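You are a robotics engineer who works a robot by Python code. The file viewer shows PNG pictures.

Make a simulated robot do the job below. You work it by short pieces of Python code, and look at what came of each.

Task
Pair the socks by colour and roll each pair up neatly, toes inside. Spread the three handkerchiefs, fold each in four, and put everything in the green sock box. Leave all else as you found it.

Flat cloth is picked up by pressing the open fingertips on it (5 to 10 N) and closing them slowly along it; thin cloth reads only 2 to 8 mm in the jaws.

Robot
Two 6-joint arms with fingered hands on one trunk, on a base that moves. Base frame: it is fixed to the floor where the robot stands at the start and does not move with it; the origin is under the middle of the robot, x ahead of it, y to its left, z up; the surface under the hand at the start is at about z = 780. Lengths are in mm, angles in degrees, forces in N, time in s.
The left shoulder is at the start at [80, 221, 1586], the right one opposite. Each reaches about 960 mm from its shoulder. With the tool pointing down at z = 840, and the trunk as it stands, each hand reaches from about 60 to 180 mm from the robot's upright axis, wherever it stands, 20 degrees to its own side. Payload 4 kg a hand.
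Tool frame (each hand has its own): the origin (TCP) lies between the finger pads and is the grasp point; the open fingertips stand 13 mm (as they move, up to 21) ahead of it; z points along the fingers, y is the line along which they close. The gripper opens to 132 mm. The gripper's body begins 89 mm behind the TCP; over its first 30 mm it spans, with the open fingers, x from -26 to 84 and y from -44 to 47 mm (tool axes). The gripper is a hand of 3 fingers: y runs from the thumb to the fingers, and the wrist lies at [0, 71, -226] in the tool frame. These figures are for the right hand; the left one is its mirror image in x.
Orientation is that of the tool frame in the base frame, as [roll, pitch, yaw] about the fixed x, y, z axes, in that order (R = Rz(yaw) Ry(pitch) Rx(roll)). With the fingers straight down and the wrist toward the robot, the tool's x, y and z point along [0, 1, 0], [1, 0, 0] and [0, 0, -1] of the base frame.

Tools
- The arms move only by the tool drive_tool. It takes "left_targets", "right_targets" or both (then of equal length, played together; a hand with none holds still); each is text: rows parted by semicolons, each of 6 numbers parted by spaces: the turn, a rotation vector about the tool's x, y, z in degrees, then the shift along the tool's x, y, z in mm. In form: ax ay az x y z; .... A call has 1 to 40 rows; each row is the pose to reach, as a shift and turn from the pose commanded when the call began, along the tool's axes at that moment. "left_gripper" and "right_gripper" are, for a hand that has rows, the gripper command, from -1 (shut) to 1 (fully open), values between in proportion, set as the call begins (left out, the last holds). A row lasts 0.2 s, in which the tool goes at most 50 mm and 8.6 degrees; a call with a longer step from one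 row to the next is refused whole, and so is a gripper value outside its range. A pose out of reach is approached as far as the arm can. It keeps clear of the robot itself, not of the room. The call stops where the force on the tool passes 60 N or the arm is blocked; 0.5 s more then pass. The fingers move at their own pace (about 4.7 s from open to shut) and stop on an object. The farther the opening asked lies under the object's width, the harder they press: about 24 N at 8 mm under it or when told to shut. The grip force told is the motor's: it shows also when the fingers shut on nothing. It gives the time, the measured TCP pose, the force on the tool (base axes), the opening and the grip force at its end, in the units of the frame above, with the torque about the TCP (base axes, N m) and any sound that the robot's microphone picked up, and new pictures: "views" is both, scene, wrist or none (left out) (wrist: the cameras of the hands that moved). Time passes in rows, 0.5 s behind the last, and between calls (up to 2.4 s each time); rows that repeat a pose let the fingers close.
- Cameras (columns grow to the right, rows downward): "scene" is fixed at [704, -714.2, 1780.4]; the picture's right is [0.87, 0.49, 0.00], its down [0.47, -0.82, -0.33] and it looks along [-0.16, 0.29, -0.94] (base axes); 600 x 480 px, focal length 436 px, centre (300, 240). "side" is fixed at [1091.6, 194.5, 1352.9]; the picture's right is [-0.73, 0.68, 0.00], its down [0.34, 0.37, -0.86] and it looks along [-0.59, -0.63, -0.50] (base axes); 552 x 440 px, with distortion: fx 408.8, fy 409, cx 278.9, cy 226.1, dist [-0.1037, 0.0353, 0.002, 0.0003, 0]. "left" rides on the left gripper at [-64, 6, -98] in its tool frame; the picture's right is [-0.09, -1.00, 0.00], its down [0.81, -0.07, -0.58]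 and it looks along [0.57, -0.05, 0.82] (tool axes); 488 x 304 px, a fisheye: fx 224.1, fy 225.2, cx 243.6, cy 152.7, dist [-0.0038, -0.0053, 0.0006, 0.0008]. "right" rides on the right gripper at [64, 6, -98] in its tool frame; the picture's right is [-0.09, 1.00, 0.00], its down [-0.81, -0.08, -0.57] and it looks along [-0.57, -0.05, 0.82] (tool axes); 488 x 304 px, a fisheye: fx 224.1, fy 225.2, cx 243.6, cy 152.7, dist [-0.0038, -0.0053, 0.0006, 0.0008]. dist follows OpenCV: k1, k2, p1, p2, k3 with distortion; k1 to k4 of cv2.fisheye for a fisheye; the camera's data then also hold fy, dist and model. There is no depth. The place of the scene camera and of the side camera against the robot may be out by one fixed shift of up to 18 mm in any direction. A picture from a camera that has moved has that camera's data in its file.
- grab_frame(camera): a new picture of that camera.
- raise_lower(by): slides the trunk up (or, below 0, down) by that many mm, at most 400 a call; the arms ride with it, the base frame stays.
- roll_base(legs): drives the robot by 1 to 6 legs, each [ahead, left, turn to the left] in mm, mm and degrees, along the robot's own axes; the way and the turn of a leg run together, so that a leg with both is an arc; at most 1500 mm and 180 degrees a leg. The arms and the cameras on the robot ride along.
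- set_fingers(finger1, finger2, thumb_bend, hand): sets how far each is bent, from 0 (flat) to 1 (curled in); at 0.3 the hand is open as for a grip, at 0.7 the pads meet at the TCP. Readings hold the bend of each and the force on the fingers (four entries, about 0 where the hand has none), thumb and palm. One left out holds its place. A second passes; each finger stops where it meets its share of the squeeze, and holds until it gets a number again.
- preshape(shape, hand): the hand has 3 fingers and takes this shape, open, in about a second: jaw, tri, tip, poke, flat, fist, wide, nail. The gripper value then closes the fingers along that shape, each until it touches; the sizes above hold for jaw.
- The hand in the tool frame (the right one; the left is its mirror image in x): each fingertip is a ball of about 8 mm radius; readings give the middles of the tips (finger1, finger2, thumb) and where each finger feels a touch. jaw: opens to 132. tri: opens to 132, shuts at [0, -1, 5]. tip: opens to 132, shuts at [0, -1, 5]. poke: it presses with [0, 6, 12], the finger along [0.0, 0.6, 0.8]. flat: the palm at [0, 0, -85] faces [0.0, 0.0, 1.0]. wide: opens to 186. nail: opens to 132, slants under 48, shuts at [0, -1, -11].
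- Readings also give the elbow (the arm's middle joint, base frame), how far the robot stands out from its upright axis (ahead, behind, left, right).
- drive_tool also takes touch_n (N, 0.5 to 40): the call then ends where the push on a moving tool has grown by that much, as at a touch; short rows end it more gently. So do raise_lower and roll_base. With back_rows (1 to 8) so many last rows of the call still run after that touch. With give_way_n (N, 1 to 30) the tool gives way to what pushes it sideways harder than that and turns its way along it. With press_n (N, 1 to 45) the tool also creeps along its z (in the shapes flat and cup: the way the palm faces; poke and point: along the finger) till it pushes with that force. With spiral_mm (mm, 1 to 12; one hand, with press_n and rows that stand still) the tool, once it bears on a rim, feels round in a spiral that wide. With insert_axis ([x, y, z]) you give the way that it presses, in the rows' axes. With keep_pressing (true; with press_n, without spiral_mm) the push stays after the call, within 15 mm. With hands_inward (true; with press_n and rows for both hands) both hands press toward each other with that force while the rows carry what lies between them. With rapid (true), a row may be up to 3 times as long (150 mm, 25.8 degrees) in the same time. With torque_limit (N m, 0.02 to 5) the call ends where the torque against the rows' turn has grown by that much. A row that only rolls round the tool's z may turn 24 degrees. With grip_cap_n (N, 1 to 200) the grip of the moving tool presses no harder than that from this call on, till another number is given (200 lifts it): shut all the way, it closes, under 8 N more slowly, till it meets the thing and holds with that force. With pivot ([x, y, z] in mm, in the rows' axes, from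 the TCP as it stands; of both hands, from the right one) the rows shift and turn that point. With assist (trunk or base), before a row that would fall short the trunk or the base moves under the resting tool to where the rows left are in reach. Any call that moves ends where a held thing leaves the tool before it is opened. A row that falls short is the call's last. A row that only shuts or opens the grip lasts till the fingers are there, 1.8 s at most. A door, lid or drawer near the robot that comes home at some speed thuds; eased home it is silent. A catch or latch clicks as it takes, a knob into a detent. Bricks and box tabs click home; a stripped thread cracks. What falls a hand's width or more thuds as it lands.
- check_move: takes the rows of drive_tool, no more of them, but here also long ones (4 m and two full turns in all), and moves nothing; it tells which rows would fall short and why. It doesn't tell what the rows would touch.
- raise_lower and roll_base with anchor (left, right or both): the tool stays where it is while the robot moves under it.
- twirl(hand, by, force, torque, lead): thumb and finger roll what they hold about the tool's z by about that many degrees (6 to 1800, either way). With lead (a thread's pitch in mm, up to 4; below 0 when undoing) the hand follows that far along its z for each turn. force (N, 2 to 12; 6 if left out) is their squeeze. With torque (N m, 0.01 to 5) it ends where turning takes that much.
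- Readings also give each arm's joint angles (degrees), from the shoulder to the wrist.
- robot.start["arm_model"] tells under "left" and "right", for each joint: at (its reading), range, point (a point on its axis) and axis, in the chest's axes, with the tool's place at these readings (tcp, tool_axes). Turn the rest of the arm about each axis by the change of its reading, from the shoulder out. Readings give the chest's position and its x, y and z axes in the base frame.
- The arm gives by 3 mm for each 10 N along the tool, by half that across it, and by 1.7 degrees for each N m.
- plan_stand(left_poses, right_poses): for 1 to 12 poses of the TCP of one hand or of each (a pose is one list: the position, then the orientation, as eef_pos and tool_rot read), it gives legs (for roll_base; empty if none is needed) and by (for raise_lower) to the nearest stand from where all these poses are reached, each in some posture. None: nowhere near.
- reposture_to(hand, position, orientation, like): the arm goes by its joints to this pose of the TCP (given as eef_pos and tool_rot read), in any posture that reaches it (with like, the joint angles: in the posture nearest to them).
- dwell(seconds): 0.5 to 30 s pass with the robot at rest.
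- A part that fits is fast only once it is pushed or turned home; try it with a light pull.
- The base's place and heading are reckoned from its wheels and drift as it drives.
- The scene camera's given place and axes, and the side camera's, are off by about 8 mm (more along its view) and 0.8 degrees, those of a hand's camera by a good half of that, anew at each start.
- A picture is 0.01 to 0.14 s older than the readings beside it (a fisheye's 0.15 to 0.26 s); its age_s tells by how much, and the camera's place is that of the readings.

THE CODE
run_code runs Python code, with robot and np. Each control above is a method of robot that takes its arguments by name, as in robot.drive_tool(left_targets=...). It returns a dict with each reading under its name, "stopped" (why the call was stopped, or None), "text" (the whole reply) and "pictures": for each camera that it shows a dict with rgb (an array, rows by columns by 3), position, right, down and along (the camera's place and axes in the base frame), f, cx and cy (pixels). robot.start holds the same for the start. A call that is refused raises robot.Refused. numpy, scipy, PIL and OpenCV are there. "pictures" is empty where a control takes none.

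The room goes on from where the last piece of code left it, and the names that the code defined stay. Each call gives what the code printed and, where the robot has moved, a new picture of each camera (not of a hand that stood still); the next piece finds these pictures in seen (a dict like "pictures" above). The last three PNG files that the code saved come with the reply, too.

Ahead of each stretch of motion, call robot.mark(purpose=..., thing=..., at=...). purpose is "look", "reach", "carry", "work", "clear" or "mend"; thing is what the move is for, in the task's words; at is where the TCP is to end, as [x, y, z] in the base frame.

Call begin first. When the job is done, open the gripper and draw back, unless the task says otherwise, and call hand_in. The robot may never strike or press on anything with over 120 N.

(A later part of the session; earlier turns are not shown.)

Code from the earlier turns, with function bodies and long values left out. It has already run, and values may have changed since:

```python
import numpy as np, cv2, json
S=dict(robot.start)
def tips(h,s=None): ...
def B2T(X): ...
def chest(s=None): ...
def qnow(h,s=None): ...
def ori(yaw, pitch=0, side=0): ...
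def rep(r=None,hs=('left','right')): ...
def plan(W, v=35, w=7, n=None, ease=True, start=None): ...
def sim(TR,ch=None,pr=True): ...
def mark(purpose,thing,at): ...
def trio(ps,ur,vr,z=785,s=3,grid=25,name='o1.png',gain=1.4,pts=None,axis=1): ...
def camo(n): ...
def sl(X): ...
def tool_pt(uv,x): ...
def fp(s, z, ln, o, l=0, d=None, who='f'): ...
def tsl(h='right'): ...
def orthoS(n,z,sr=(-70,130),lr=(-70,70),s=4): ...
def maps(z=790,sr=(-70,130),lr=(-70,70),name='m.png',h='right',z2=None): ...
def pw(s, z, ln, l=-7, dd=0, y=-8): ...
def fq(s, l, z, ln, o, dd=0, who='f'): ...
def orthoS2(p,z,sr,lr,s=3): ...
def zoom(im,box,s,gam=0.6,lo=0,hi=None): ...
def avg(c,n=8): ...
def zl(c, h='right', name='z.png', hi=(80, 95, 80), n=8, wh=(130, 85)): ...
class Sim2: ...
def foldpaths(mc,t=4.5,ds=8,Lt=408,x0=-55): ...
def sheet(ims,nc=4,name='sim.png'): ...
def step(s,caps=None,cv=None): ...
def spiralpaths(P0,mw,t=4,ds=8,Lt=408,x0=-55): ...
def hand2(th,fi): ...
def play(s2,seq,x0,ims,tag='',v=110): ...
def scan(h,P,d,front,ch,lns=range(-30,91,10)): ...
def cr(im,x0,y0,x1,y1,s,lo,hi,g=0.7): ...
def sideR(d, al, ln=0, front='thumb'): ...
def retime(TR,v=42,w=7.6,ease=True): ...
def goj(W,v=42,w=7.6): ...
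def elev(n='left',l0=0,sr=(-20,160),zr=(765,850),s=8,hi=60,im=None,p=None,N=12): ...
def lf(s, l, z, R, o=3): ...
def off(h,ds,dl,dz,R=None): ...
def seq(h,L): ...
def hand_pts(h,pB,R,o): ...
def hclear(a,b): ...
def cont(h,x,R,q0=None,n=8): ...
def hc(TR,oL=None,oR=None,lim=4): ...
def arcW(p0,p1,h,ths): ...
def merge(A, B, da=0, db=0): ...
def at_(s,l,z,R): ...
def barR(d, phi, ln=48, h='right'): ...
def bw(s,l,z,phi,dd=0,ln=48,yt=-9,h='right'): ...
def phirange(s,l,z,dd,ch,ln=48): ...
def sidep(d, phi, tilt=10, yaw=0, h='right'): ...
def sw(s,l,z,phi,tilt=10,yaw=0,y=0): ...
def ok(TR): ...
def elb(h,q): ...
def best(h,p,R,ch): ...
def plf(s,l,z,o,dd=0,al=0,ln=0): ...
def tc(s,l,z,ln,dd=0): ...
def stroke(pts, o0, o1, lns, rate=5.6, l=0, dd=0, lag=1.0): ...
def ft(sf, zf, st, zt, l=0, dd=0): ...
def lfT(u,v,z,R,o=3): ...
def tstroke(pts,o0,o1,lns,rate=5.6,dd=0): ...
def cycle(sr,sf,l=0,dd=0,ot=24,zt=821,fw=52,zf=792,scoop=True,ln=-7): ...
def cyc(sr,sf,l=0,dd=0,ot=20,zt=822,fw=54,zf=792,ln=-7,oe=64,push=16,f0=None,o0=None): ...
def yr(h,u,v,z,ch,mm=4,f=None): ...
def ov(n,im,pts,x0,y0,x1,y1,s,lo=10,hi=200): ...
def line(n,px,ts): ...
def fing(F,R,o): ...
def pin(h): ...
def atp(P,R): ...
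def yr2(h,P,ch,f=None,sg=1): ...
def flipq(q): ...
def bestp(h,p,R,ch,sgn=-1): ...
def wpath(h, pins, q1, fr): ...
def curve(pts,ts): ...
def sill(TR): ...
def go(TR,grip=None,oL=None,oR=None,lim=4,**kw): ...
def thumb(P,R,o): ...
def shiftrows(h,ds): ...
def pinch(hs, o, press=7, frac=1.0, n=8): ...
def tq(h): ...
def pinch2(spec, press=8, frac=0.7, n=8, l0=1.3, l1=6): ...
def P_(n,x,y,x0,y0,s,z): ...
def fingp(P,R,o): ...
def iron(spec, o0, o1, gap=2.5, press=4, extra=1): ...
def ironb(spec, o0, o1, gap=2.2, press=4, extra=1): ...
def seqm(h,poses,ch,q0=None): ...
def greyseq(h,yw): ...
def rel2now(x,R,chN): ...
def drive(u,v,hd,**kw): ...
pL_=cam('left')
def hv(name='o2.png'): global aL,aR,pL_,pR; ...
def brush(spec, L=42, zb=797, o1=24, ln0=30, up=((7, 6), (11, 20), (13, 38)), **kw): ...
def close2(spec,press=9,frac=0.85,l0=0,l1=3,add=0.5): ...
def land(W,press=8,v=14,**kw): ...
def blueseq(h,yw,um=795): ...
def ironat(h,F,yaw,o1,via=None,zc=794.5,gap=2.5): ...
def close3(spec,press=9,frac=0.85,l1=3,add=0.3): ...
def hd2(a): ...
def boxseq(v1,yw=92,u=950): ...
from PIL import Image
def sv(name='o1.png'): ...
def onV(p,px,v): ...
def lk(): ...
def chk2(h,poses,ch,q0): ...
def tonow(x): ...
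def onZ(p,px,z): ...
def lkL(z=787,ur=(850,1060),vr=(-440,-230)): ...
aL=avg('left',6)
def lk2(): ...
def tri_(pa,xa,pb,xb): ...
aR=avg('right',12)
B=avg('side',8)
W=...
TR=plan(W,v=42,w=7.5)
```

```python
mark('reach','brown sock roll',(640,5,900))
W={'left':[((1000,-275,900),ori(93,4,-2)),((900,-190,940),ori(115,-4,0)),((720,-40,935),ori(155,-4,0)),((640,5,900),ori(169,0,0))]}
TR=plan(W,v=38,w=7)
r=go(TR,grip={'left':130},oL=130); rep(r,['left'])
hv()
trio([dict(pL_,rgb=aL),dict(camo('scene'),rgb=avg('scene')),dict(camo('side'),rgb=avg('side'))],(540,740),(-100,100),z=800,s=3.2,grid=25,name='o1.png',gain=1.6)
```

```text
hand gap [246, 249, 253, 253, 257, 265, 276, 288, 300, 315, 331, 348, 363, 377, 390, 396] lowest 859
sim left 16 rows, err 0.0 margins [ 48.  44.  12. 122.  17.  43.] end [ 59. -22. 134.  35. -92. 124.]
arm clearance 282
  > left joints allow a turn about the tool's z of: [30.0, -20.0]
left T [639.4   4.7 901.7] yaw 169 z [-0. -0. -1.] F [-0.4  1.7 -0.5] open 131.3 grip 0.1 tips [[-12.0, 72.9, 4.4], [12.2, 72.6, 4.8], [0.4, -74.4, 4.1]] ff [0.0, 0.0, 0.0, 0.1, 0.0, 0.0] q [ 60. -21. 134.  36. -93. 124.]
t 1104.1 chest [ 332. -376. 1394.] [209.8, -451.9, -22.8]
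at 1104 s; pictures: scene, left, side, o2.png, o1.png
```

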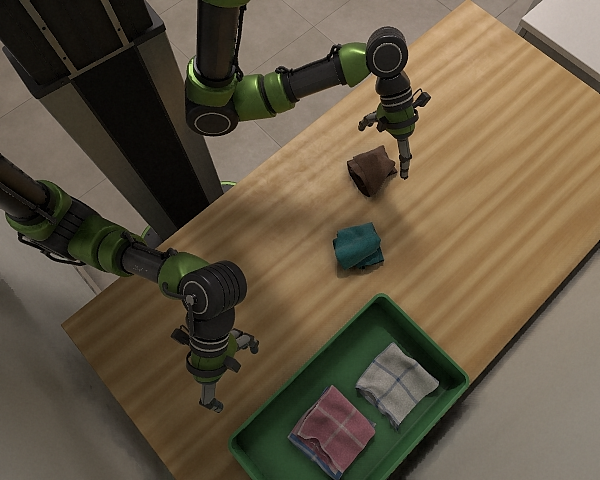

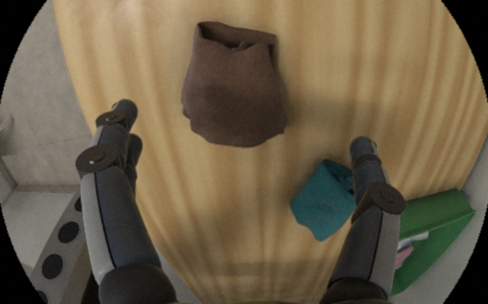

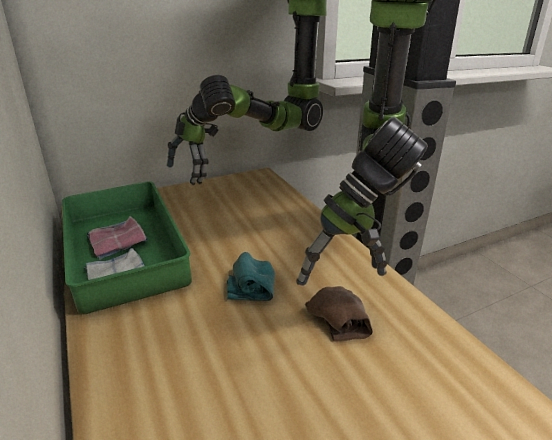

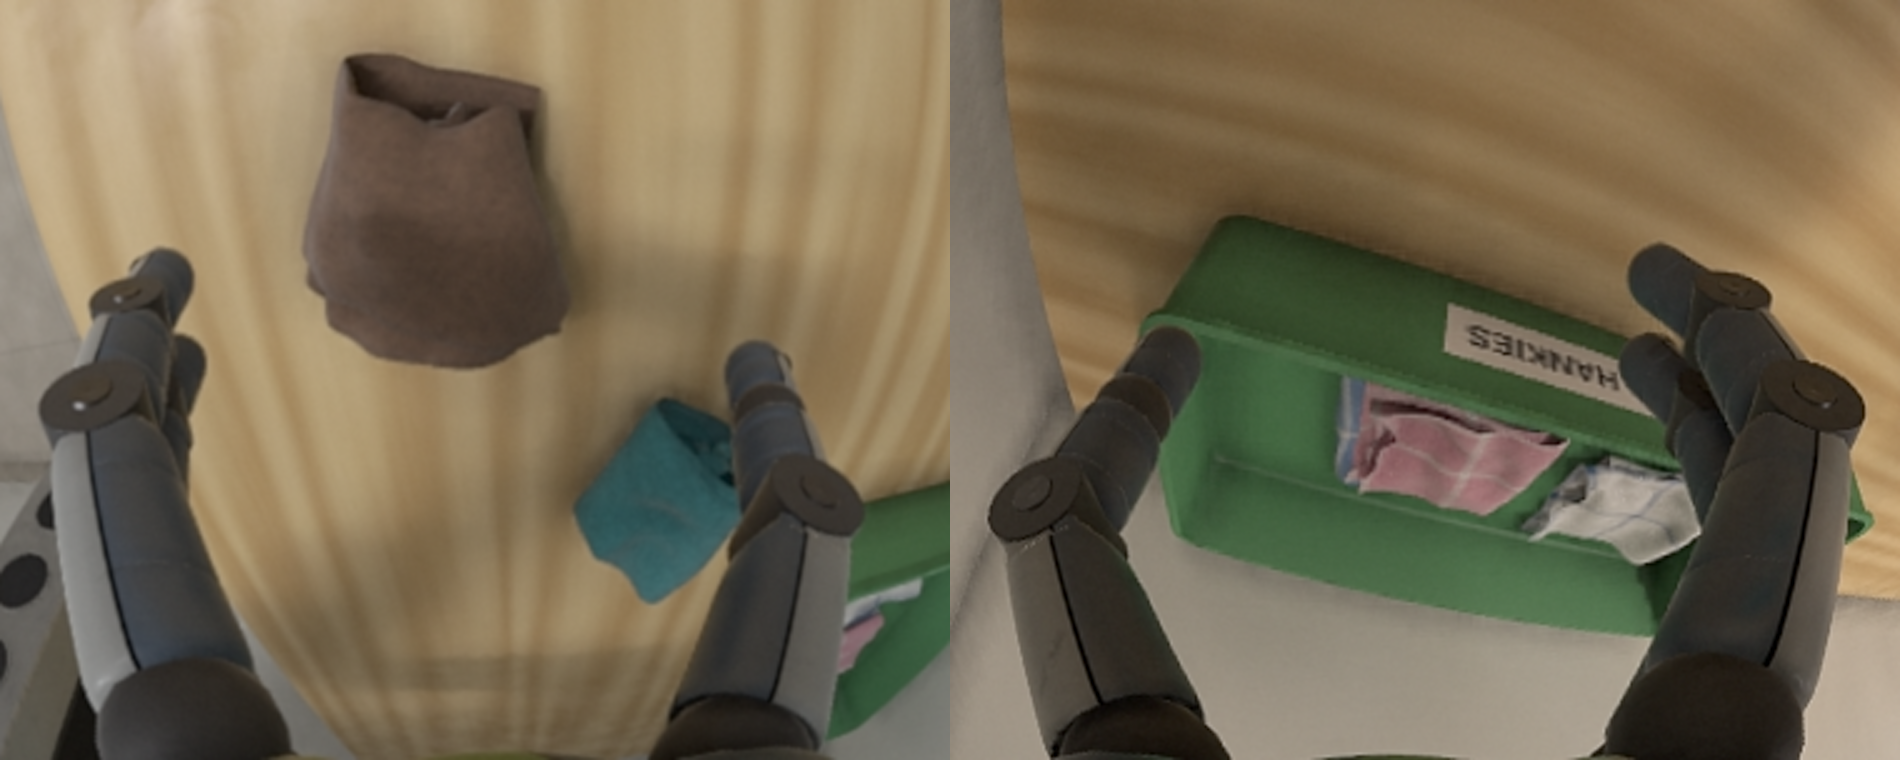

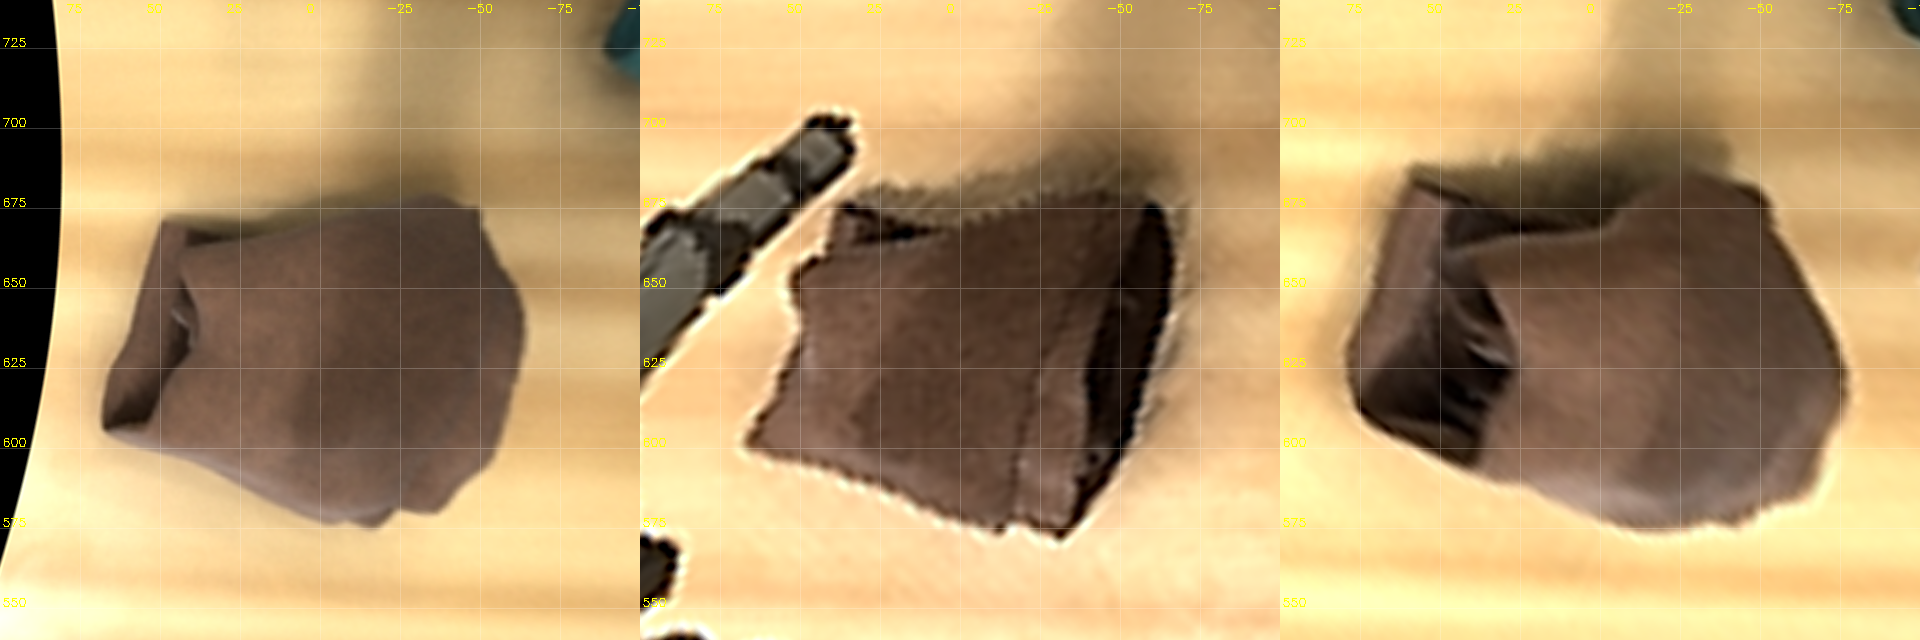

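```python
mark('reach','brown sock roll',(628,-2,800))
W={'left':[((630,0,850),ori(168,-3,0)),((628,-2,801),ori(168,-4,0))]}
r=go(plan(W,v=26),oL=130); rep(r,['left'])
print(np.array([B2T(x) for x in tips('left')]).round(1))
hv(); B=avg('side',8)
Image.fromarray(np.concatenate([cr(B,270,240,410,360,6.3334,0,200,0.8)[:760],cr(aL,60,0,440,304,2.5,0,255,0.8)],1)).save('o2.png')
```

```text
hand gap [397, 398, 402, 406, 410, 412] lowest 781
sim left 6 rows, err 0.2 margins [ 43.  40.  14. 122.  24.  50.] end [ 64. -26. 120.  42. -79. 107.]
arm clearance 311
  > left joints allow a turn about the tool's z of: [50.0, -10.0]
left T [628.3  -1.8 800.6] yaw 168 z [ 0.07 -0.01 -1.  ] F [-0.9  1.2 -0.5] open 131.3 grip 0.0 tips [[-12.0, 72.9, 4.4], [12.2, 72.6, 4.8], [0.4, -74.4, 4.1]] ff [0.0, 0.1, 0.0, 0.0, 0.1, 0.1] q [ 65. -26. 119.  42. -79. 106.]
t 1105.8 chest [ 332. -376. 1394.] [209.8, -451.9, -22.8]
[[559.9  24.6 791.2]
 [555.3   0.9 790.7]
 [701.2 -17.3 801.7]]
at 1106 s; pictures: scene, left, side, o2.png
```

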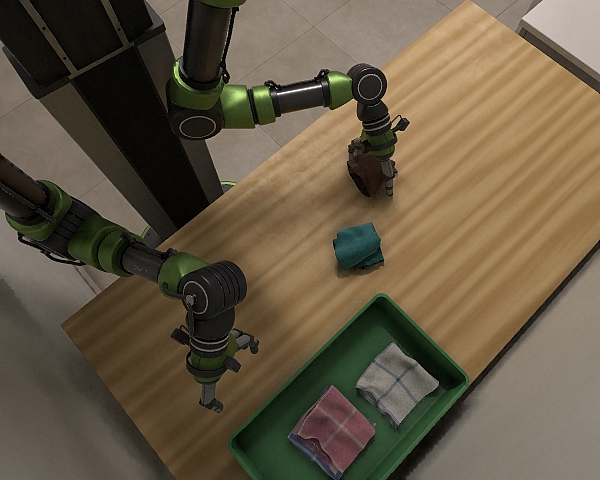

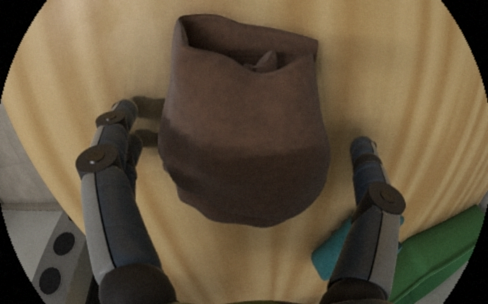

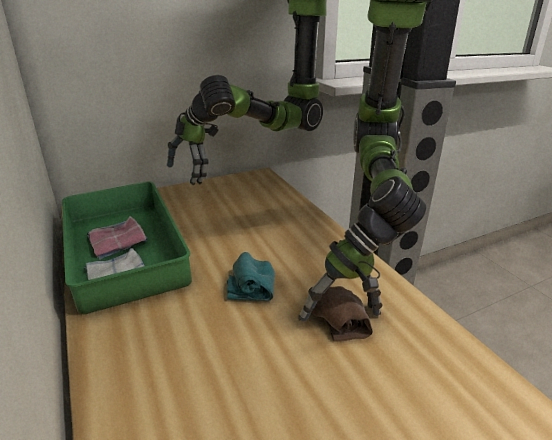

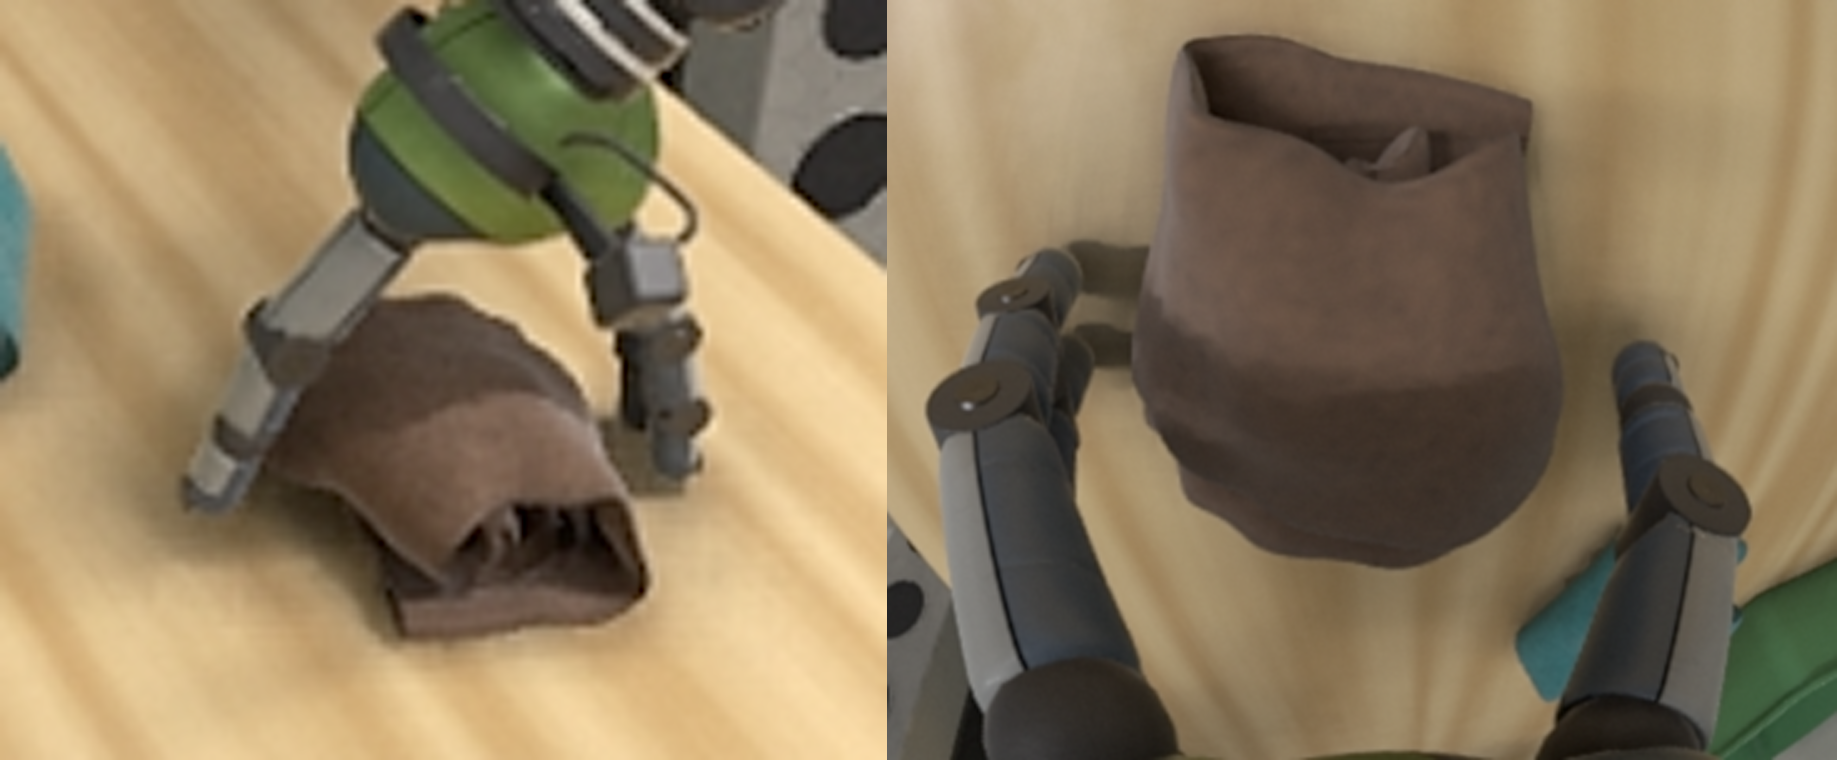

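```python
mark('work','brown sock roll',(628,-6,801))
W={'left':[((628,-6,800.5),ori(168,-5,0)),((628,-6,800),ori(168,-9,0))]}
TR=plan(W,n=20,ease=False)
r=go(TR,grip={'left':24},oL=24,grip_cap_n=14); rep(r,['left'])
print(np.array([B2T(x) for x in tips('left')]).round(1))
def look(box=(270,240,410,360),h='left'):
    hv(); B=avg('side',8); s=760/(box[3]-box[1])
    a=cr(B,*box,s,0,200,0.8); b=cr(aL if h=='left' else aR,60,0,440,304,2.5,0,255,0.8); H=min(len(a),len(b))
    Image.fromarray(np.concatenate([a[:H],b[:H]],1)).save('o2.png')
look()
```

```text
hand gap [411, 411, 410, 410, 411, 411, 411, 412, 412, 412, 413, 413, 414, 414, 414, 415, 415, 416, 416, 416] lowest 782
sim left 20 rows, err 0.0 margins [ 38.  38.  27. 116.  36.  66.] end [ 69. -28. 119.  48. -79. 101.]
arm clearance 298
  > left joints allow a turn about the tool's z of: [50.0, -20.0]
left T [628.5  -6.2 799.6] yaw 168 z [ 0.15 -0.04 -0.99] F [-2.   1.4  1. ] open 19.5 grip 0.6 tips [[-12.1, 19.3, 5.1], [11.9, 18.2, 6.1], [-0.4, -18.6, 3.8]] ff [0.1, 0.0, 0.1, 0.1, 0.0, 0.0] q [ 69. -27. 118.  48. -80. 101.]
t 1110.5 chest [ 332. -376. 1394.] [209.8, -451.9, -22.8]
[[613.1   9.5 791.6]
 [609.3 -14.2 790.9]
 [647.1  -9.8 798.7]]
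at 1111 s; pictures: scene, left, side, o2.png
```

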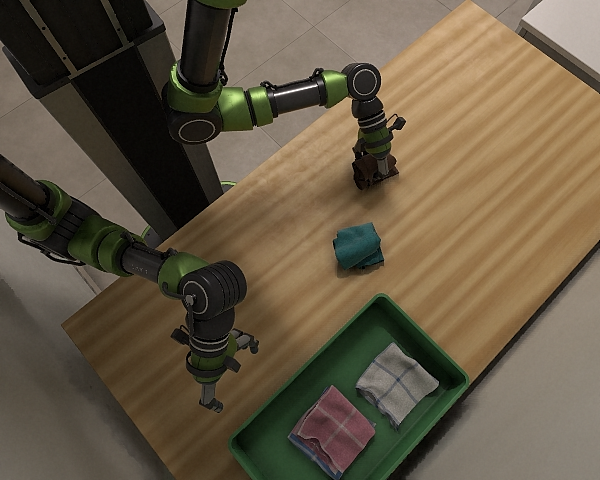

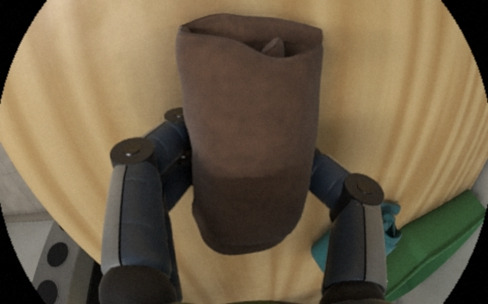

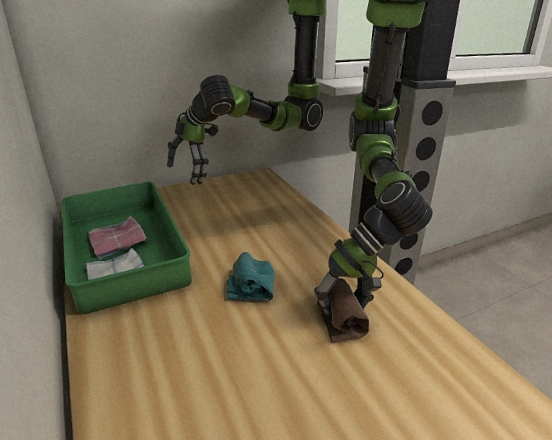

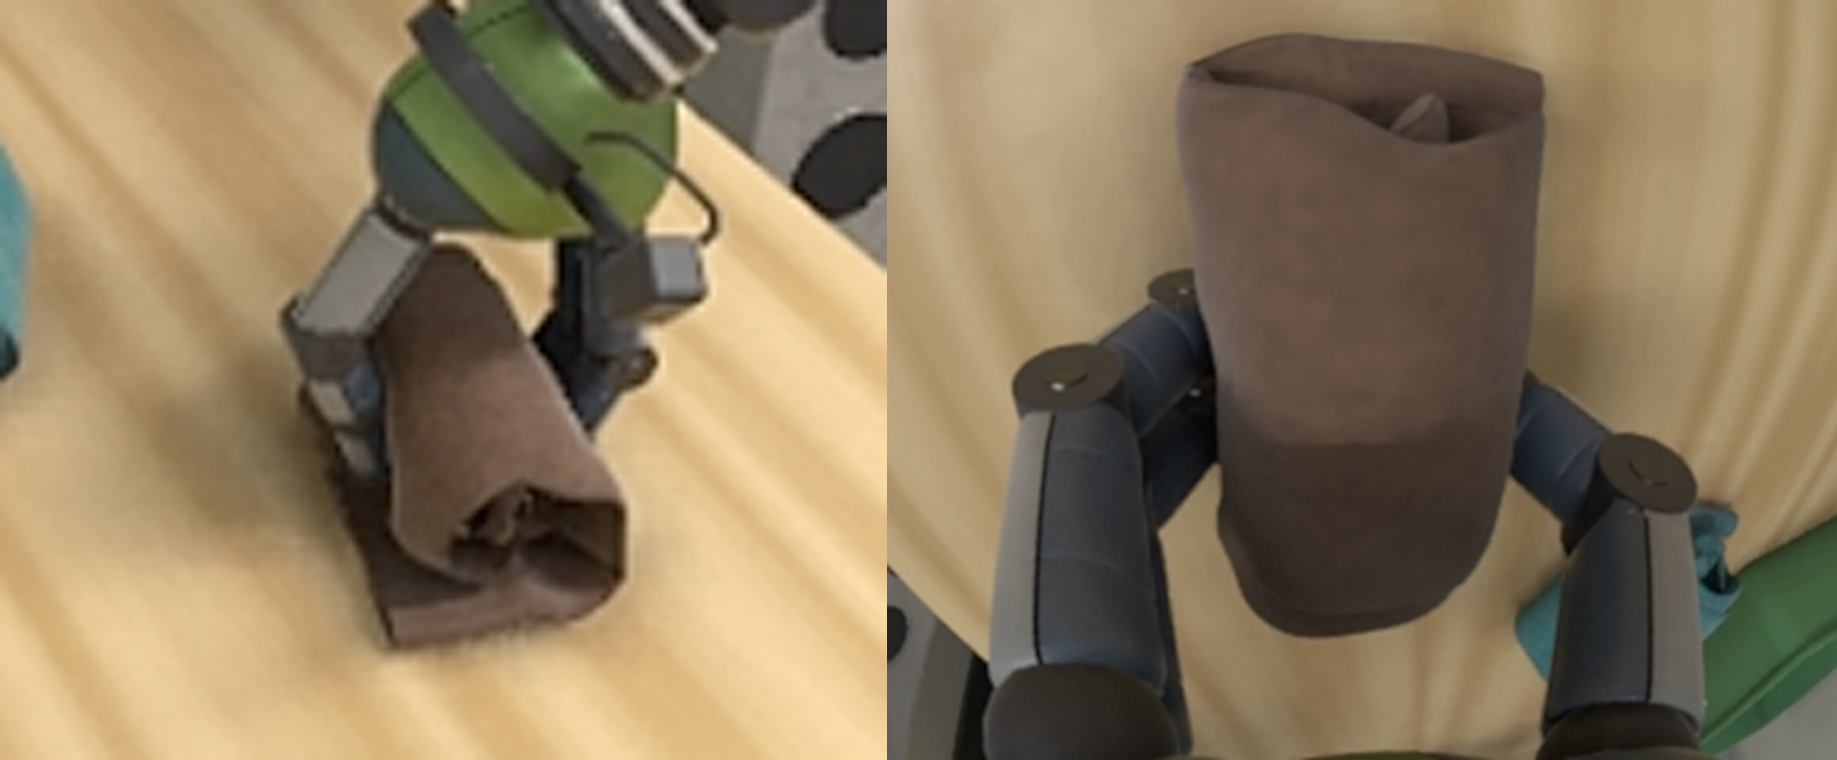

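```python
mark('carry','brown sock roll',(922,-325,800))
W={'left':[((632,-8,850),ori(167,-10,0)),((665,-25,905),ori(160,-12,0))]}
r=go(plan(W,v=20),oL=20); rep(r,['left'])
look((240,190,400,350))
```

```text
hand gap [415, 411, 407, 404, 400, 394, 388, 384] lowest 791
sim left 8 rows, err 0.2 margins [ 38.  38.  14. 114.  24.  58.] end [ 61. -24. 133.  50. -91. 114.]
arm clearance 298
  > left joints allow a turn about the tool's z of: [30.0, -10.0]
left T [664.7 -24.9 904.6] yaw 160 z [ 0.2  -0.07 -0.98] F [-1.1  1.8 -1.2] open 19.1 grip 0.2 tips [[-12.1, 19.3, 5.1], [12.3, 17.8, 5.0], [-0.4, -18.6, 3.8]] ff [0.0, 0.0, 0.0, 0.0, 0.0, 0.1] q [ 62. -24. 133.  50. -91. 113.]
t 1112.7 chest [ 332. -377. 1394.] [209.8, -451.9, -22.8]
at 1113 s; pictures: scene, left, side, o2.png
```

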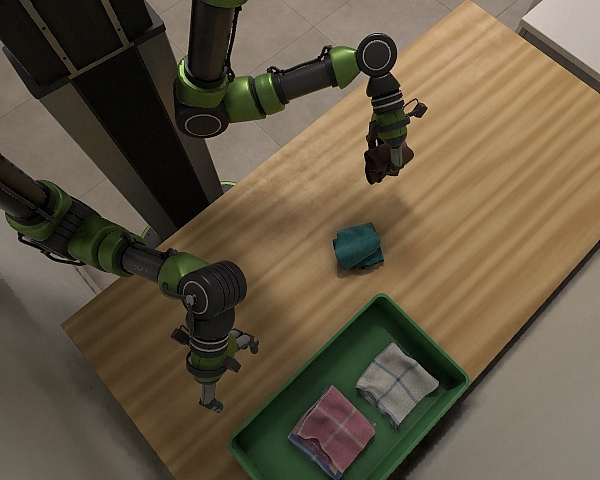

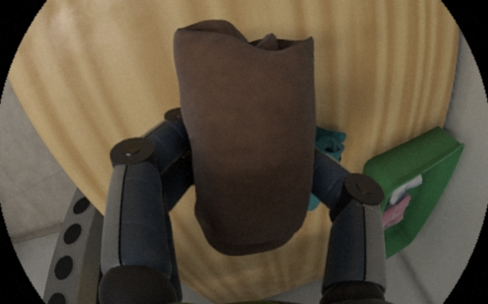

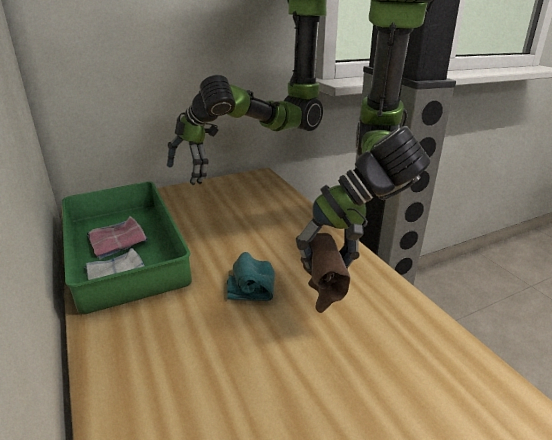

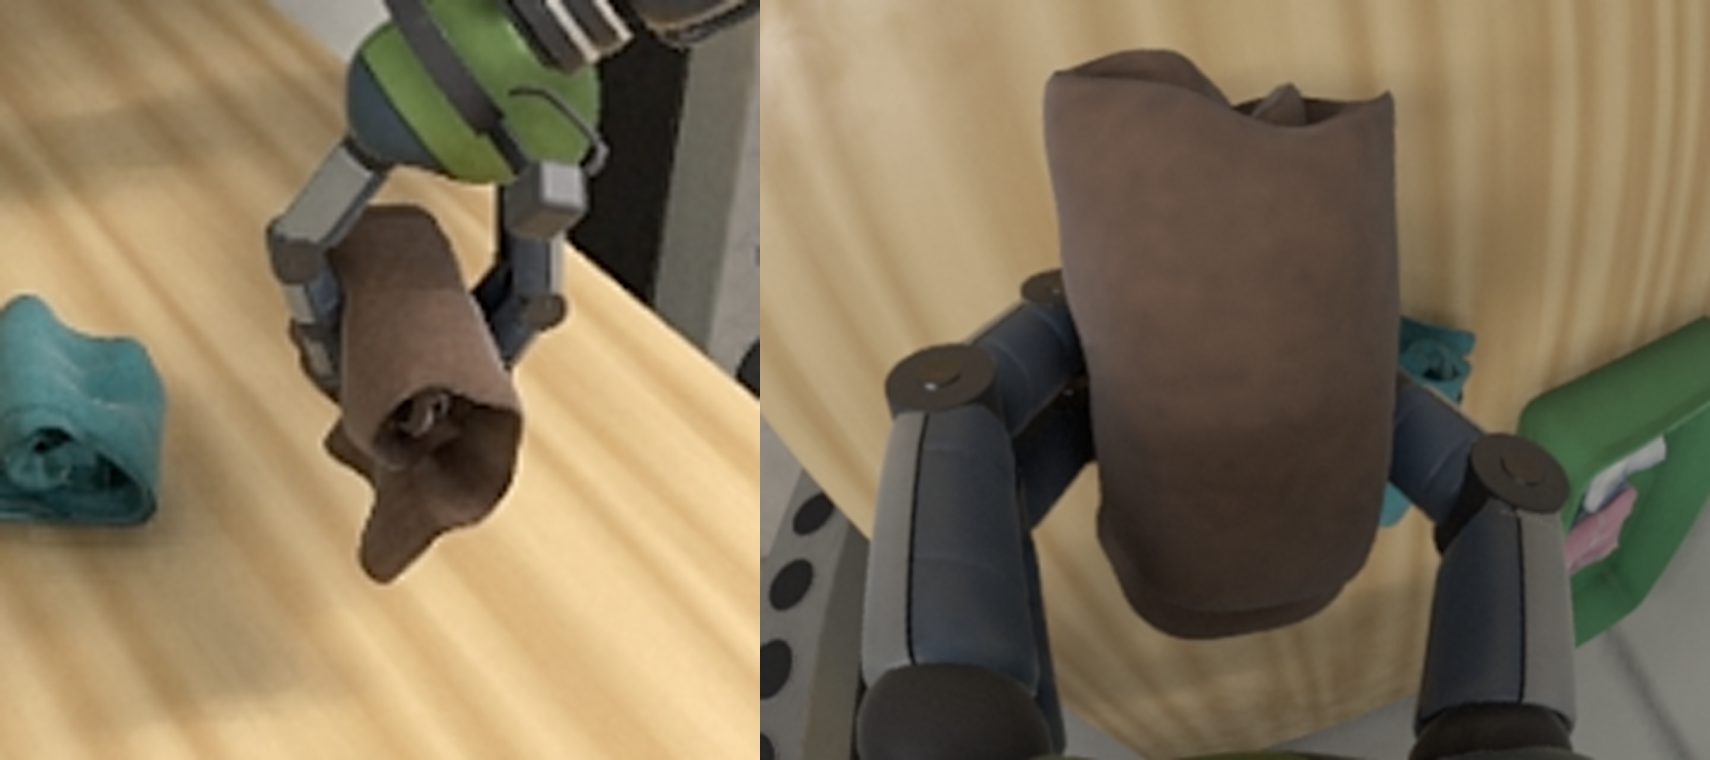

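```python
W={'left':[((740,-70,930),ori(142,-11,0)),((850,-205,935),ori(110,-9,0)),((915,-315,915),ori(90,-9,0)),((921,-332,880),ori(88,-9,0))]}
TR=plan(W,v=28,w=5.5)
r=go(TR,oL=20); rep(r,['left'])
look((50,160,210,320))
trio([dict(pL_,rgb=aL),dict(camo('scene'),rgb=avg('scene'))],(830,1110),(-470,-200),z=790,s=3.2,grid=25,name='o1.png',gain=1.6)
```

```text
hand gap [378, 369, 357, 345, 332, 318, 303, 288, 273, 260, 245, 230, 216, 203, 192, 184, 177, 173, 169] lowest 863
sim left 19 rows, err 0.3 margins [ 48.  43.  14. 114.  15.  52.] end [ -1.  18.  85.  49. -95. 104.]
arm clearance 263
  > left joints allow a turn about the tool's z of: [30.0, -60.0]
left T [ 920.3 -332.8  880.9] yaw 88 z [-0.01 -0.15 -0.99] F [-0.8  1.9 -0.9] open 18.8 grip 0.1 tips [[-12.1, 19.3, 5.1], [11.7, 17.2, 4.7], [-0.4, -18.6, 3.8]] ff [0.1, 0.0, 0.0, 0.0, 0.0, 0.1] q [ -1.  18.  86.  49. -95. 104.]
t 1118.0 chest [ 334. -377. 1394.] [209.8, -451.9, -22.8]
at 1121 s; pictures: scene, left, side, o2.png, o1.png
```

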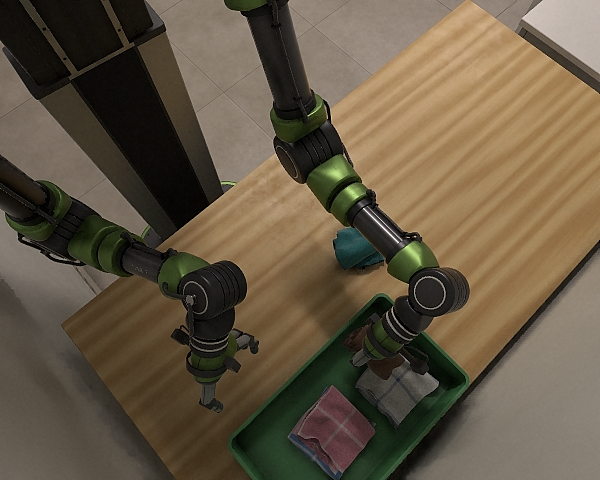

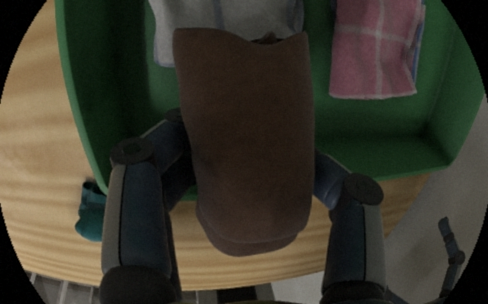

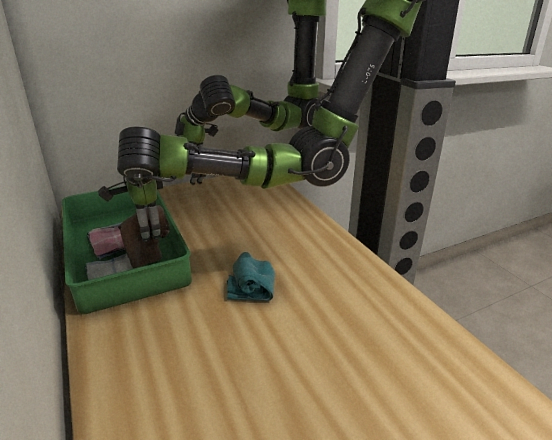

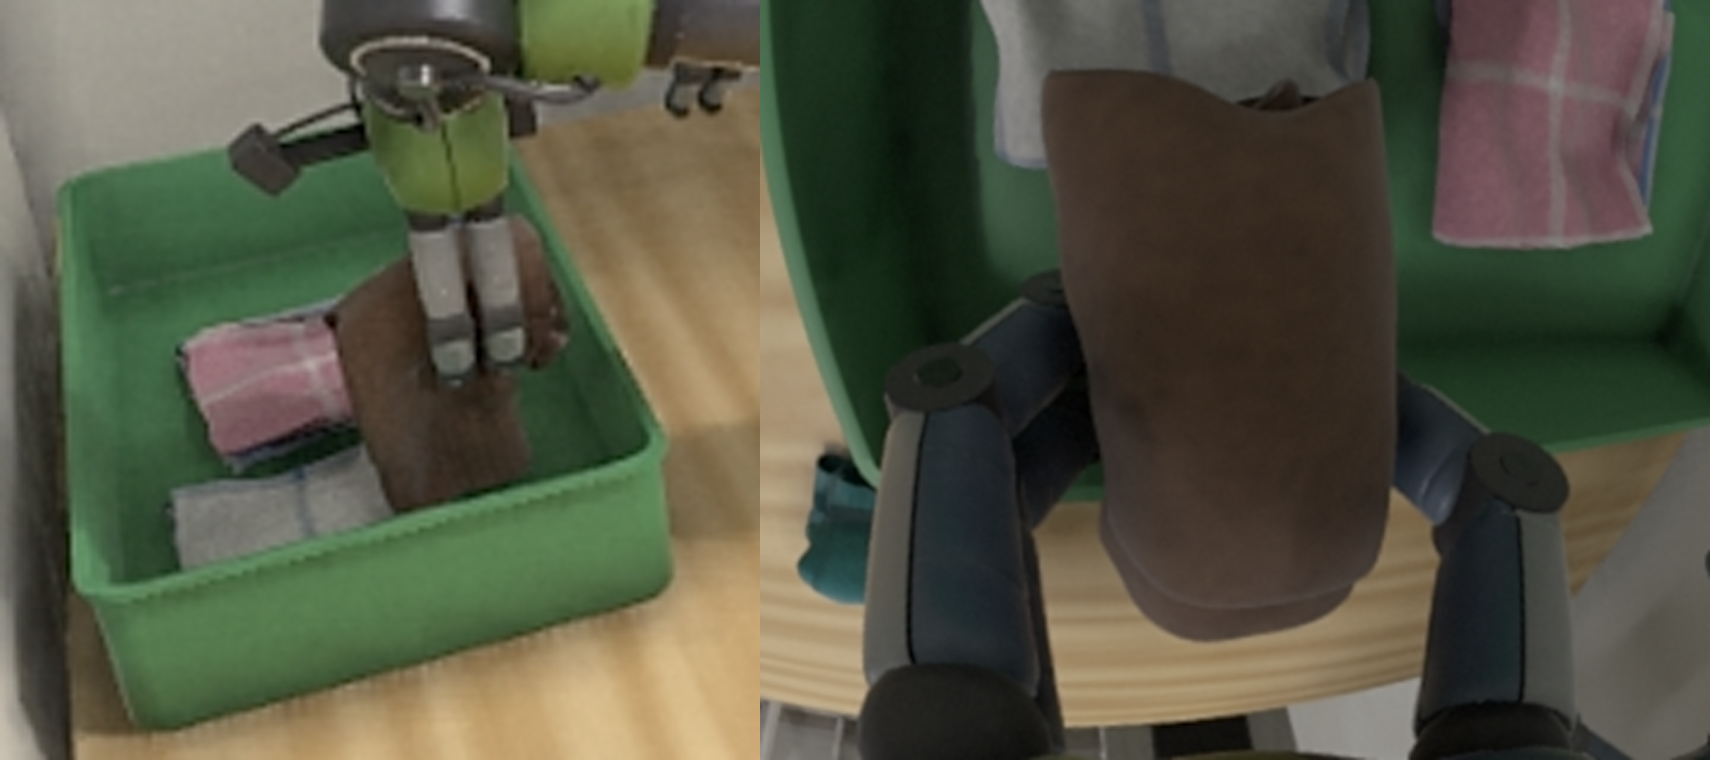

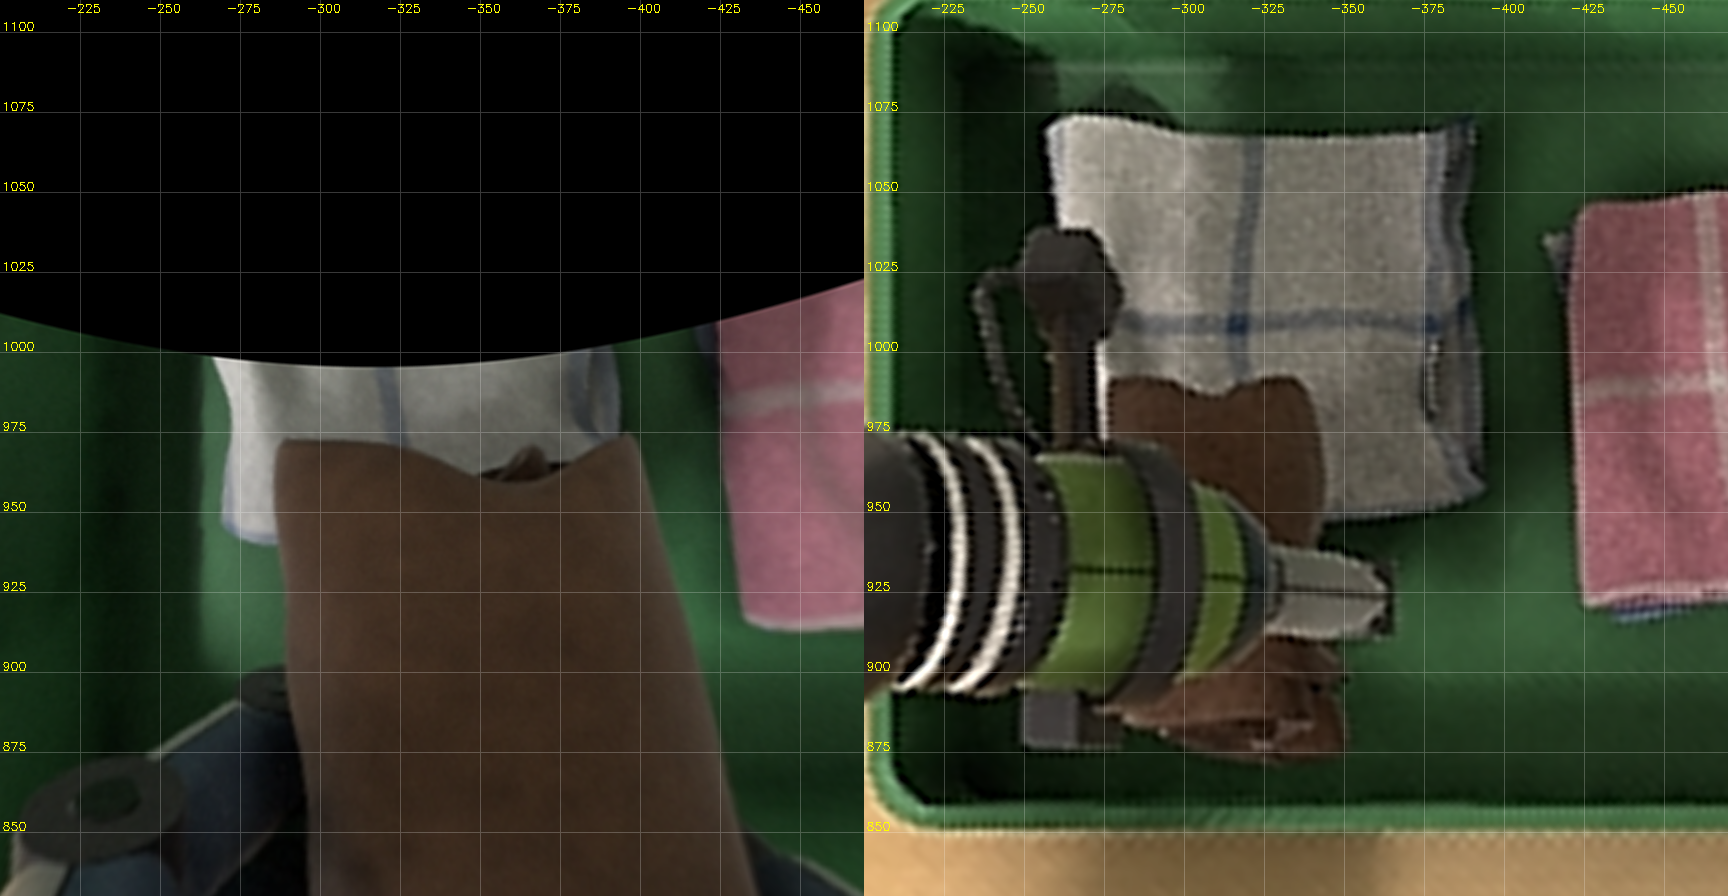

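```python
ps=camo('side'); s=760/160
for px in [(528,468),(400,505),(335,320),(515,375),(455,378),(505,360)]:
    q=(50+px[0]/s,160+px[1]/s)
    print(px,[np.round(onV(ps,q,v)).tolist() for v in(-315,-330,-345)])
print(np.array([B2T(x) for x in tips('left')]).round(1))
B=avg('side',10); A=avg('scene',10)
Image.fromarray(np.concatenate([cr(B,100,200,180,280,11,0,160,0.7),cr(A,335,315,415,395,11,0,160,0.7)],1)).save('o1.png')
Image.fromarray(cr(aR,244,100,488,304,5,0,220,0.7)).save('o2.png')
```

```text
(528, 468) [[906.0, -315.0, 810.0], [904.0, -330.0, 800.0], [903.0, -345.0, 790.0]]
(400, 505) [[967.0, -315.0, 807.0], [967.0, -330.0, 797.0], [966.0, -345.0, 787.0]]
(335, 320) [[978.0, -315.0, 911.0], [977.0, -330.0, 903.0], [977.0, -345.0, 895.0]]
(515, 375) [[905.0, -315.0, 862.0], [903.0, -330.0, 853.0], [901.0, -345.0, 844.0]]
(455, 378) [[932.0, -315.0, 868.0], [930.0, -330.0, 859.0], [929.0, -345.0, 850.0]]
(505, 360) [[908.0, -315.0, 871.0], [906.0, -330.0, 862.0], [905.0, -345.0, 854.0]]
[[ 933.  -314.9  872.8]
 [ 909.2 -316.1  873.6]
 [ 920.1 -351.7  880. ]]
at 1121 s; pictures: o1.png, o2.png
```

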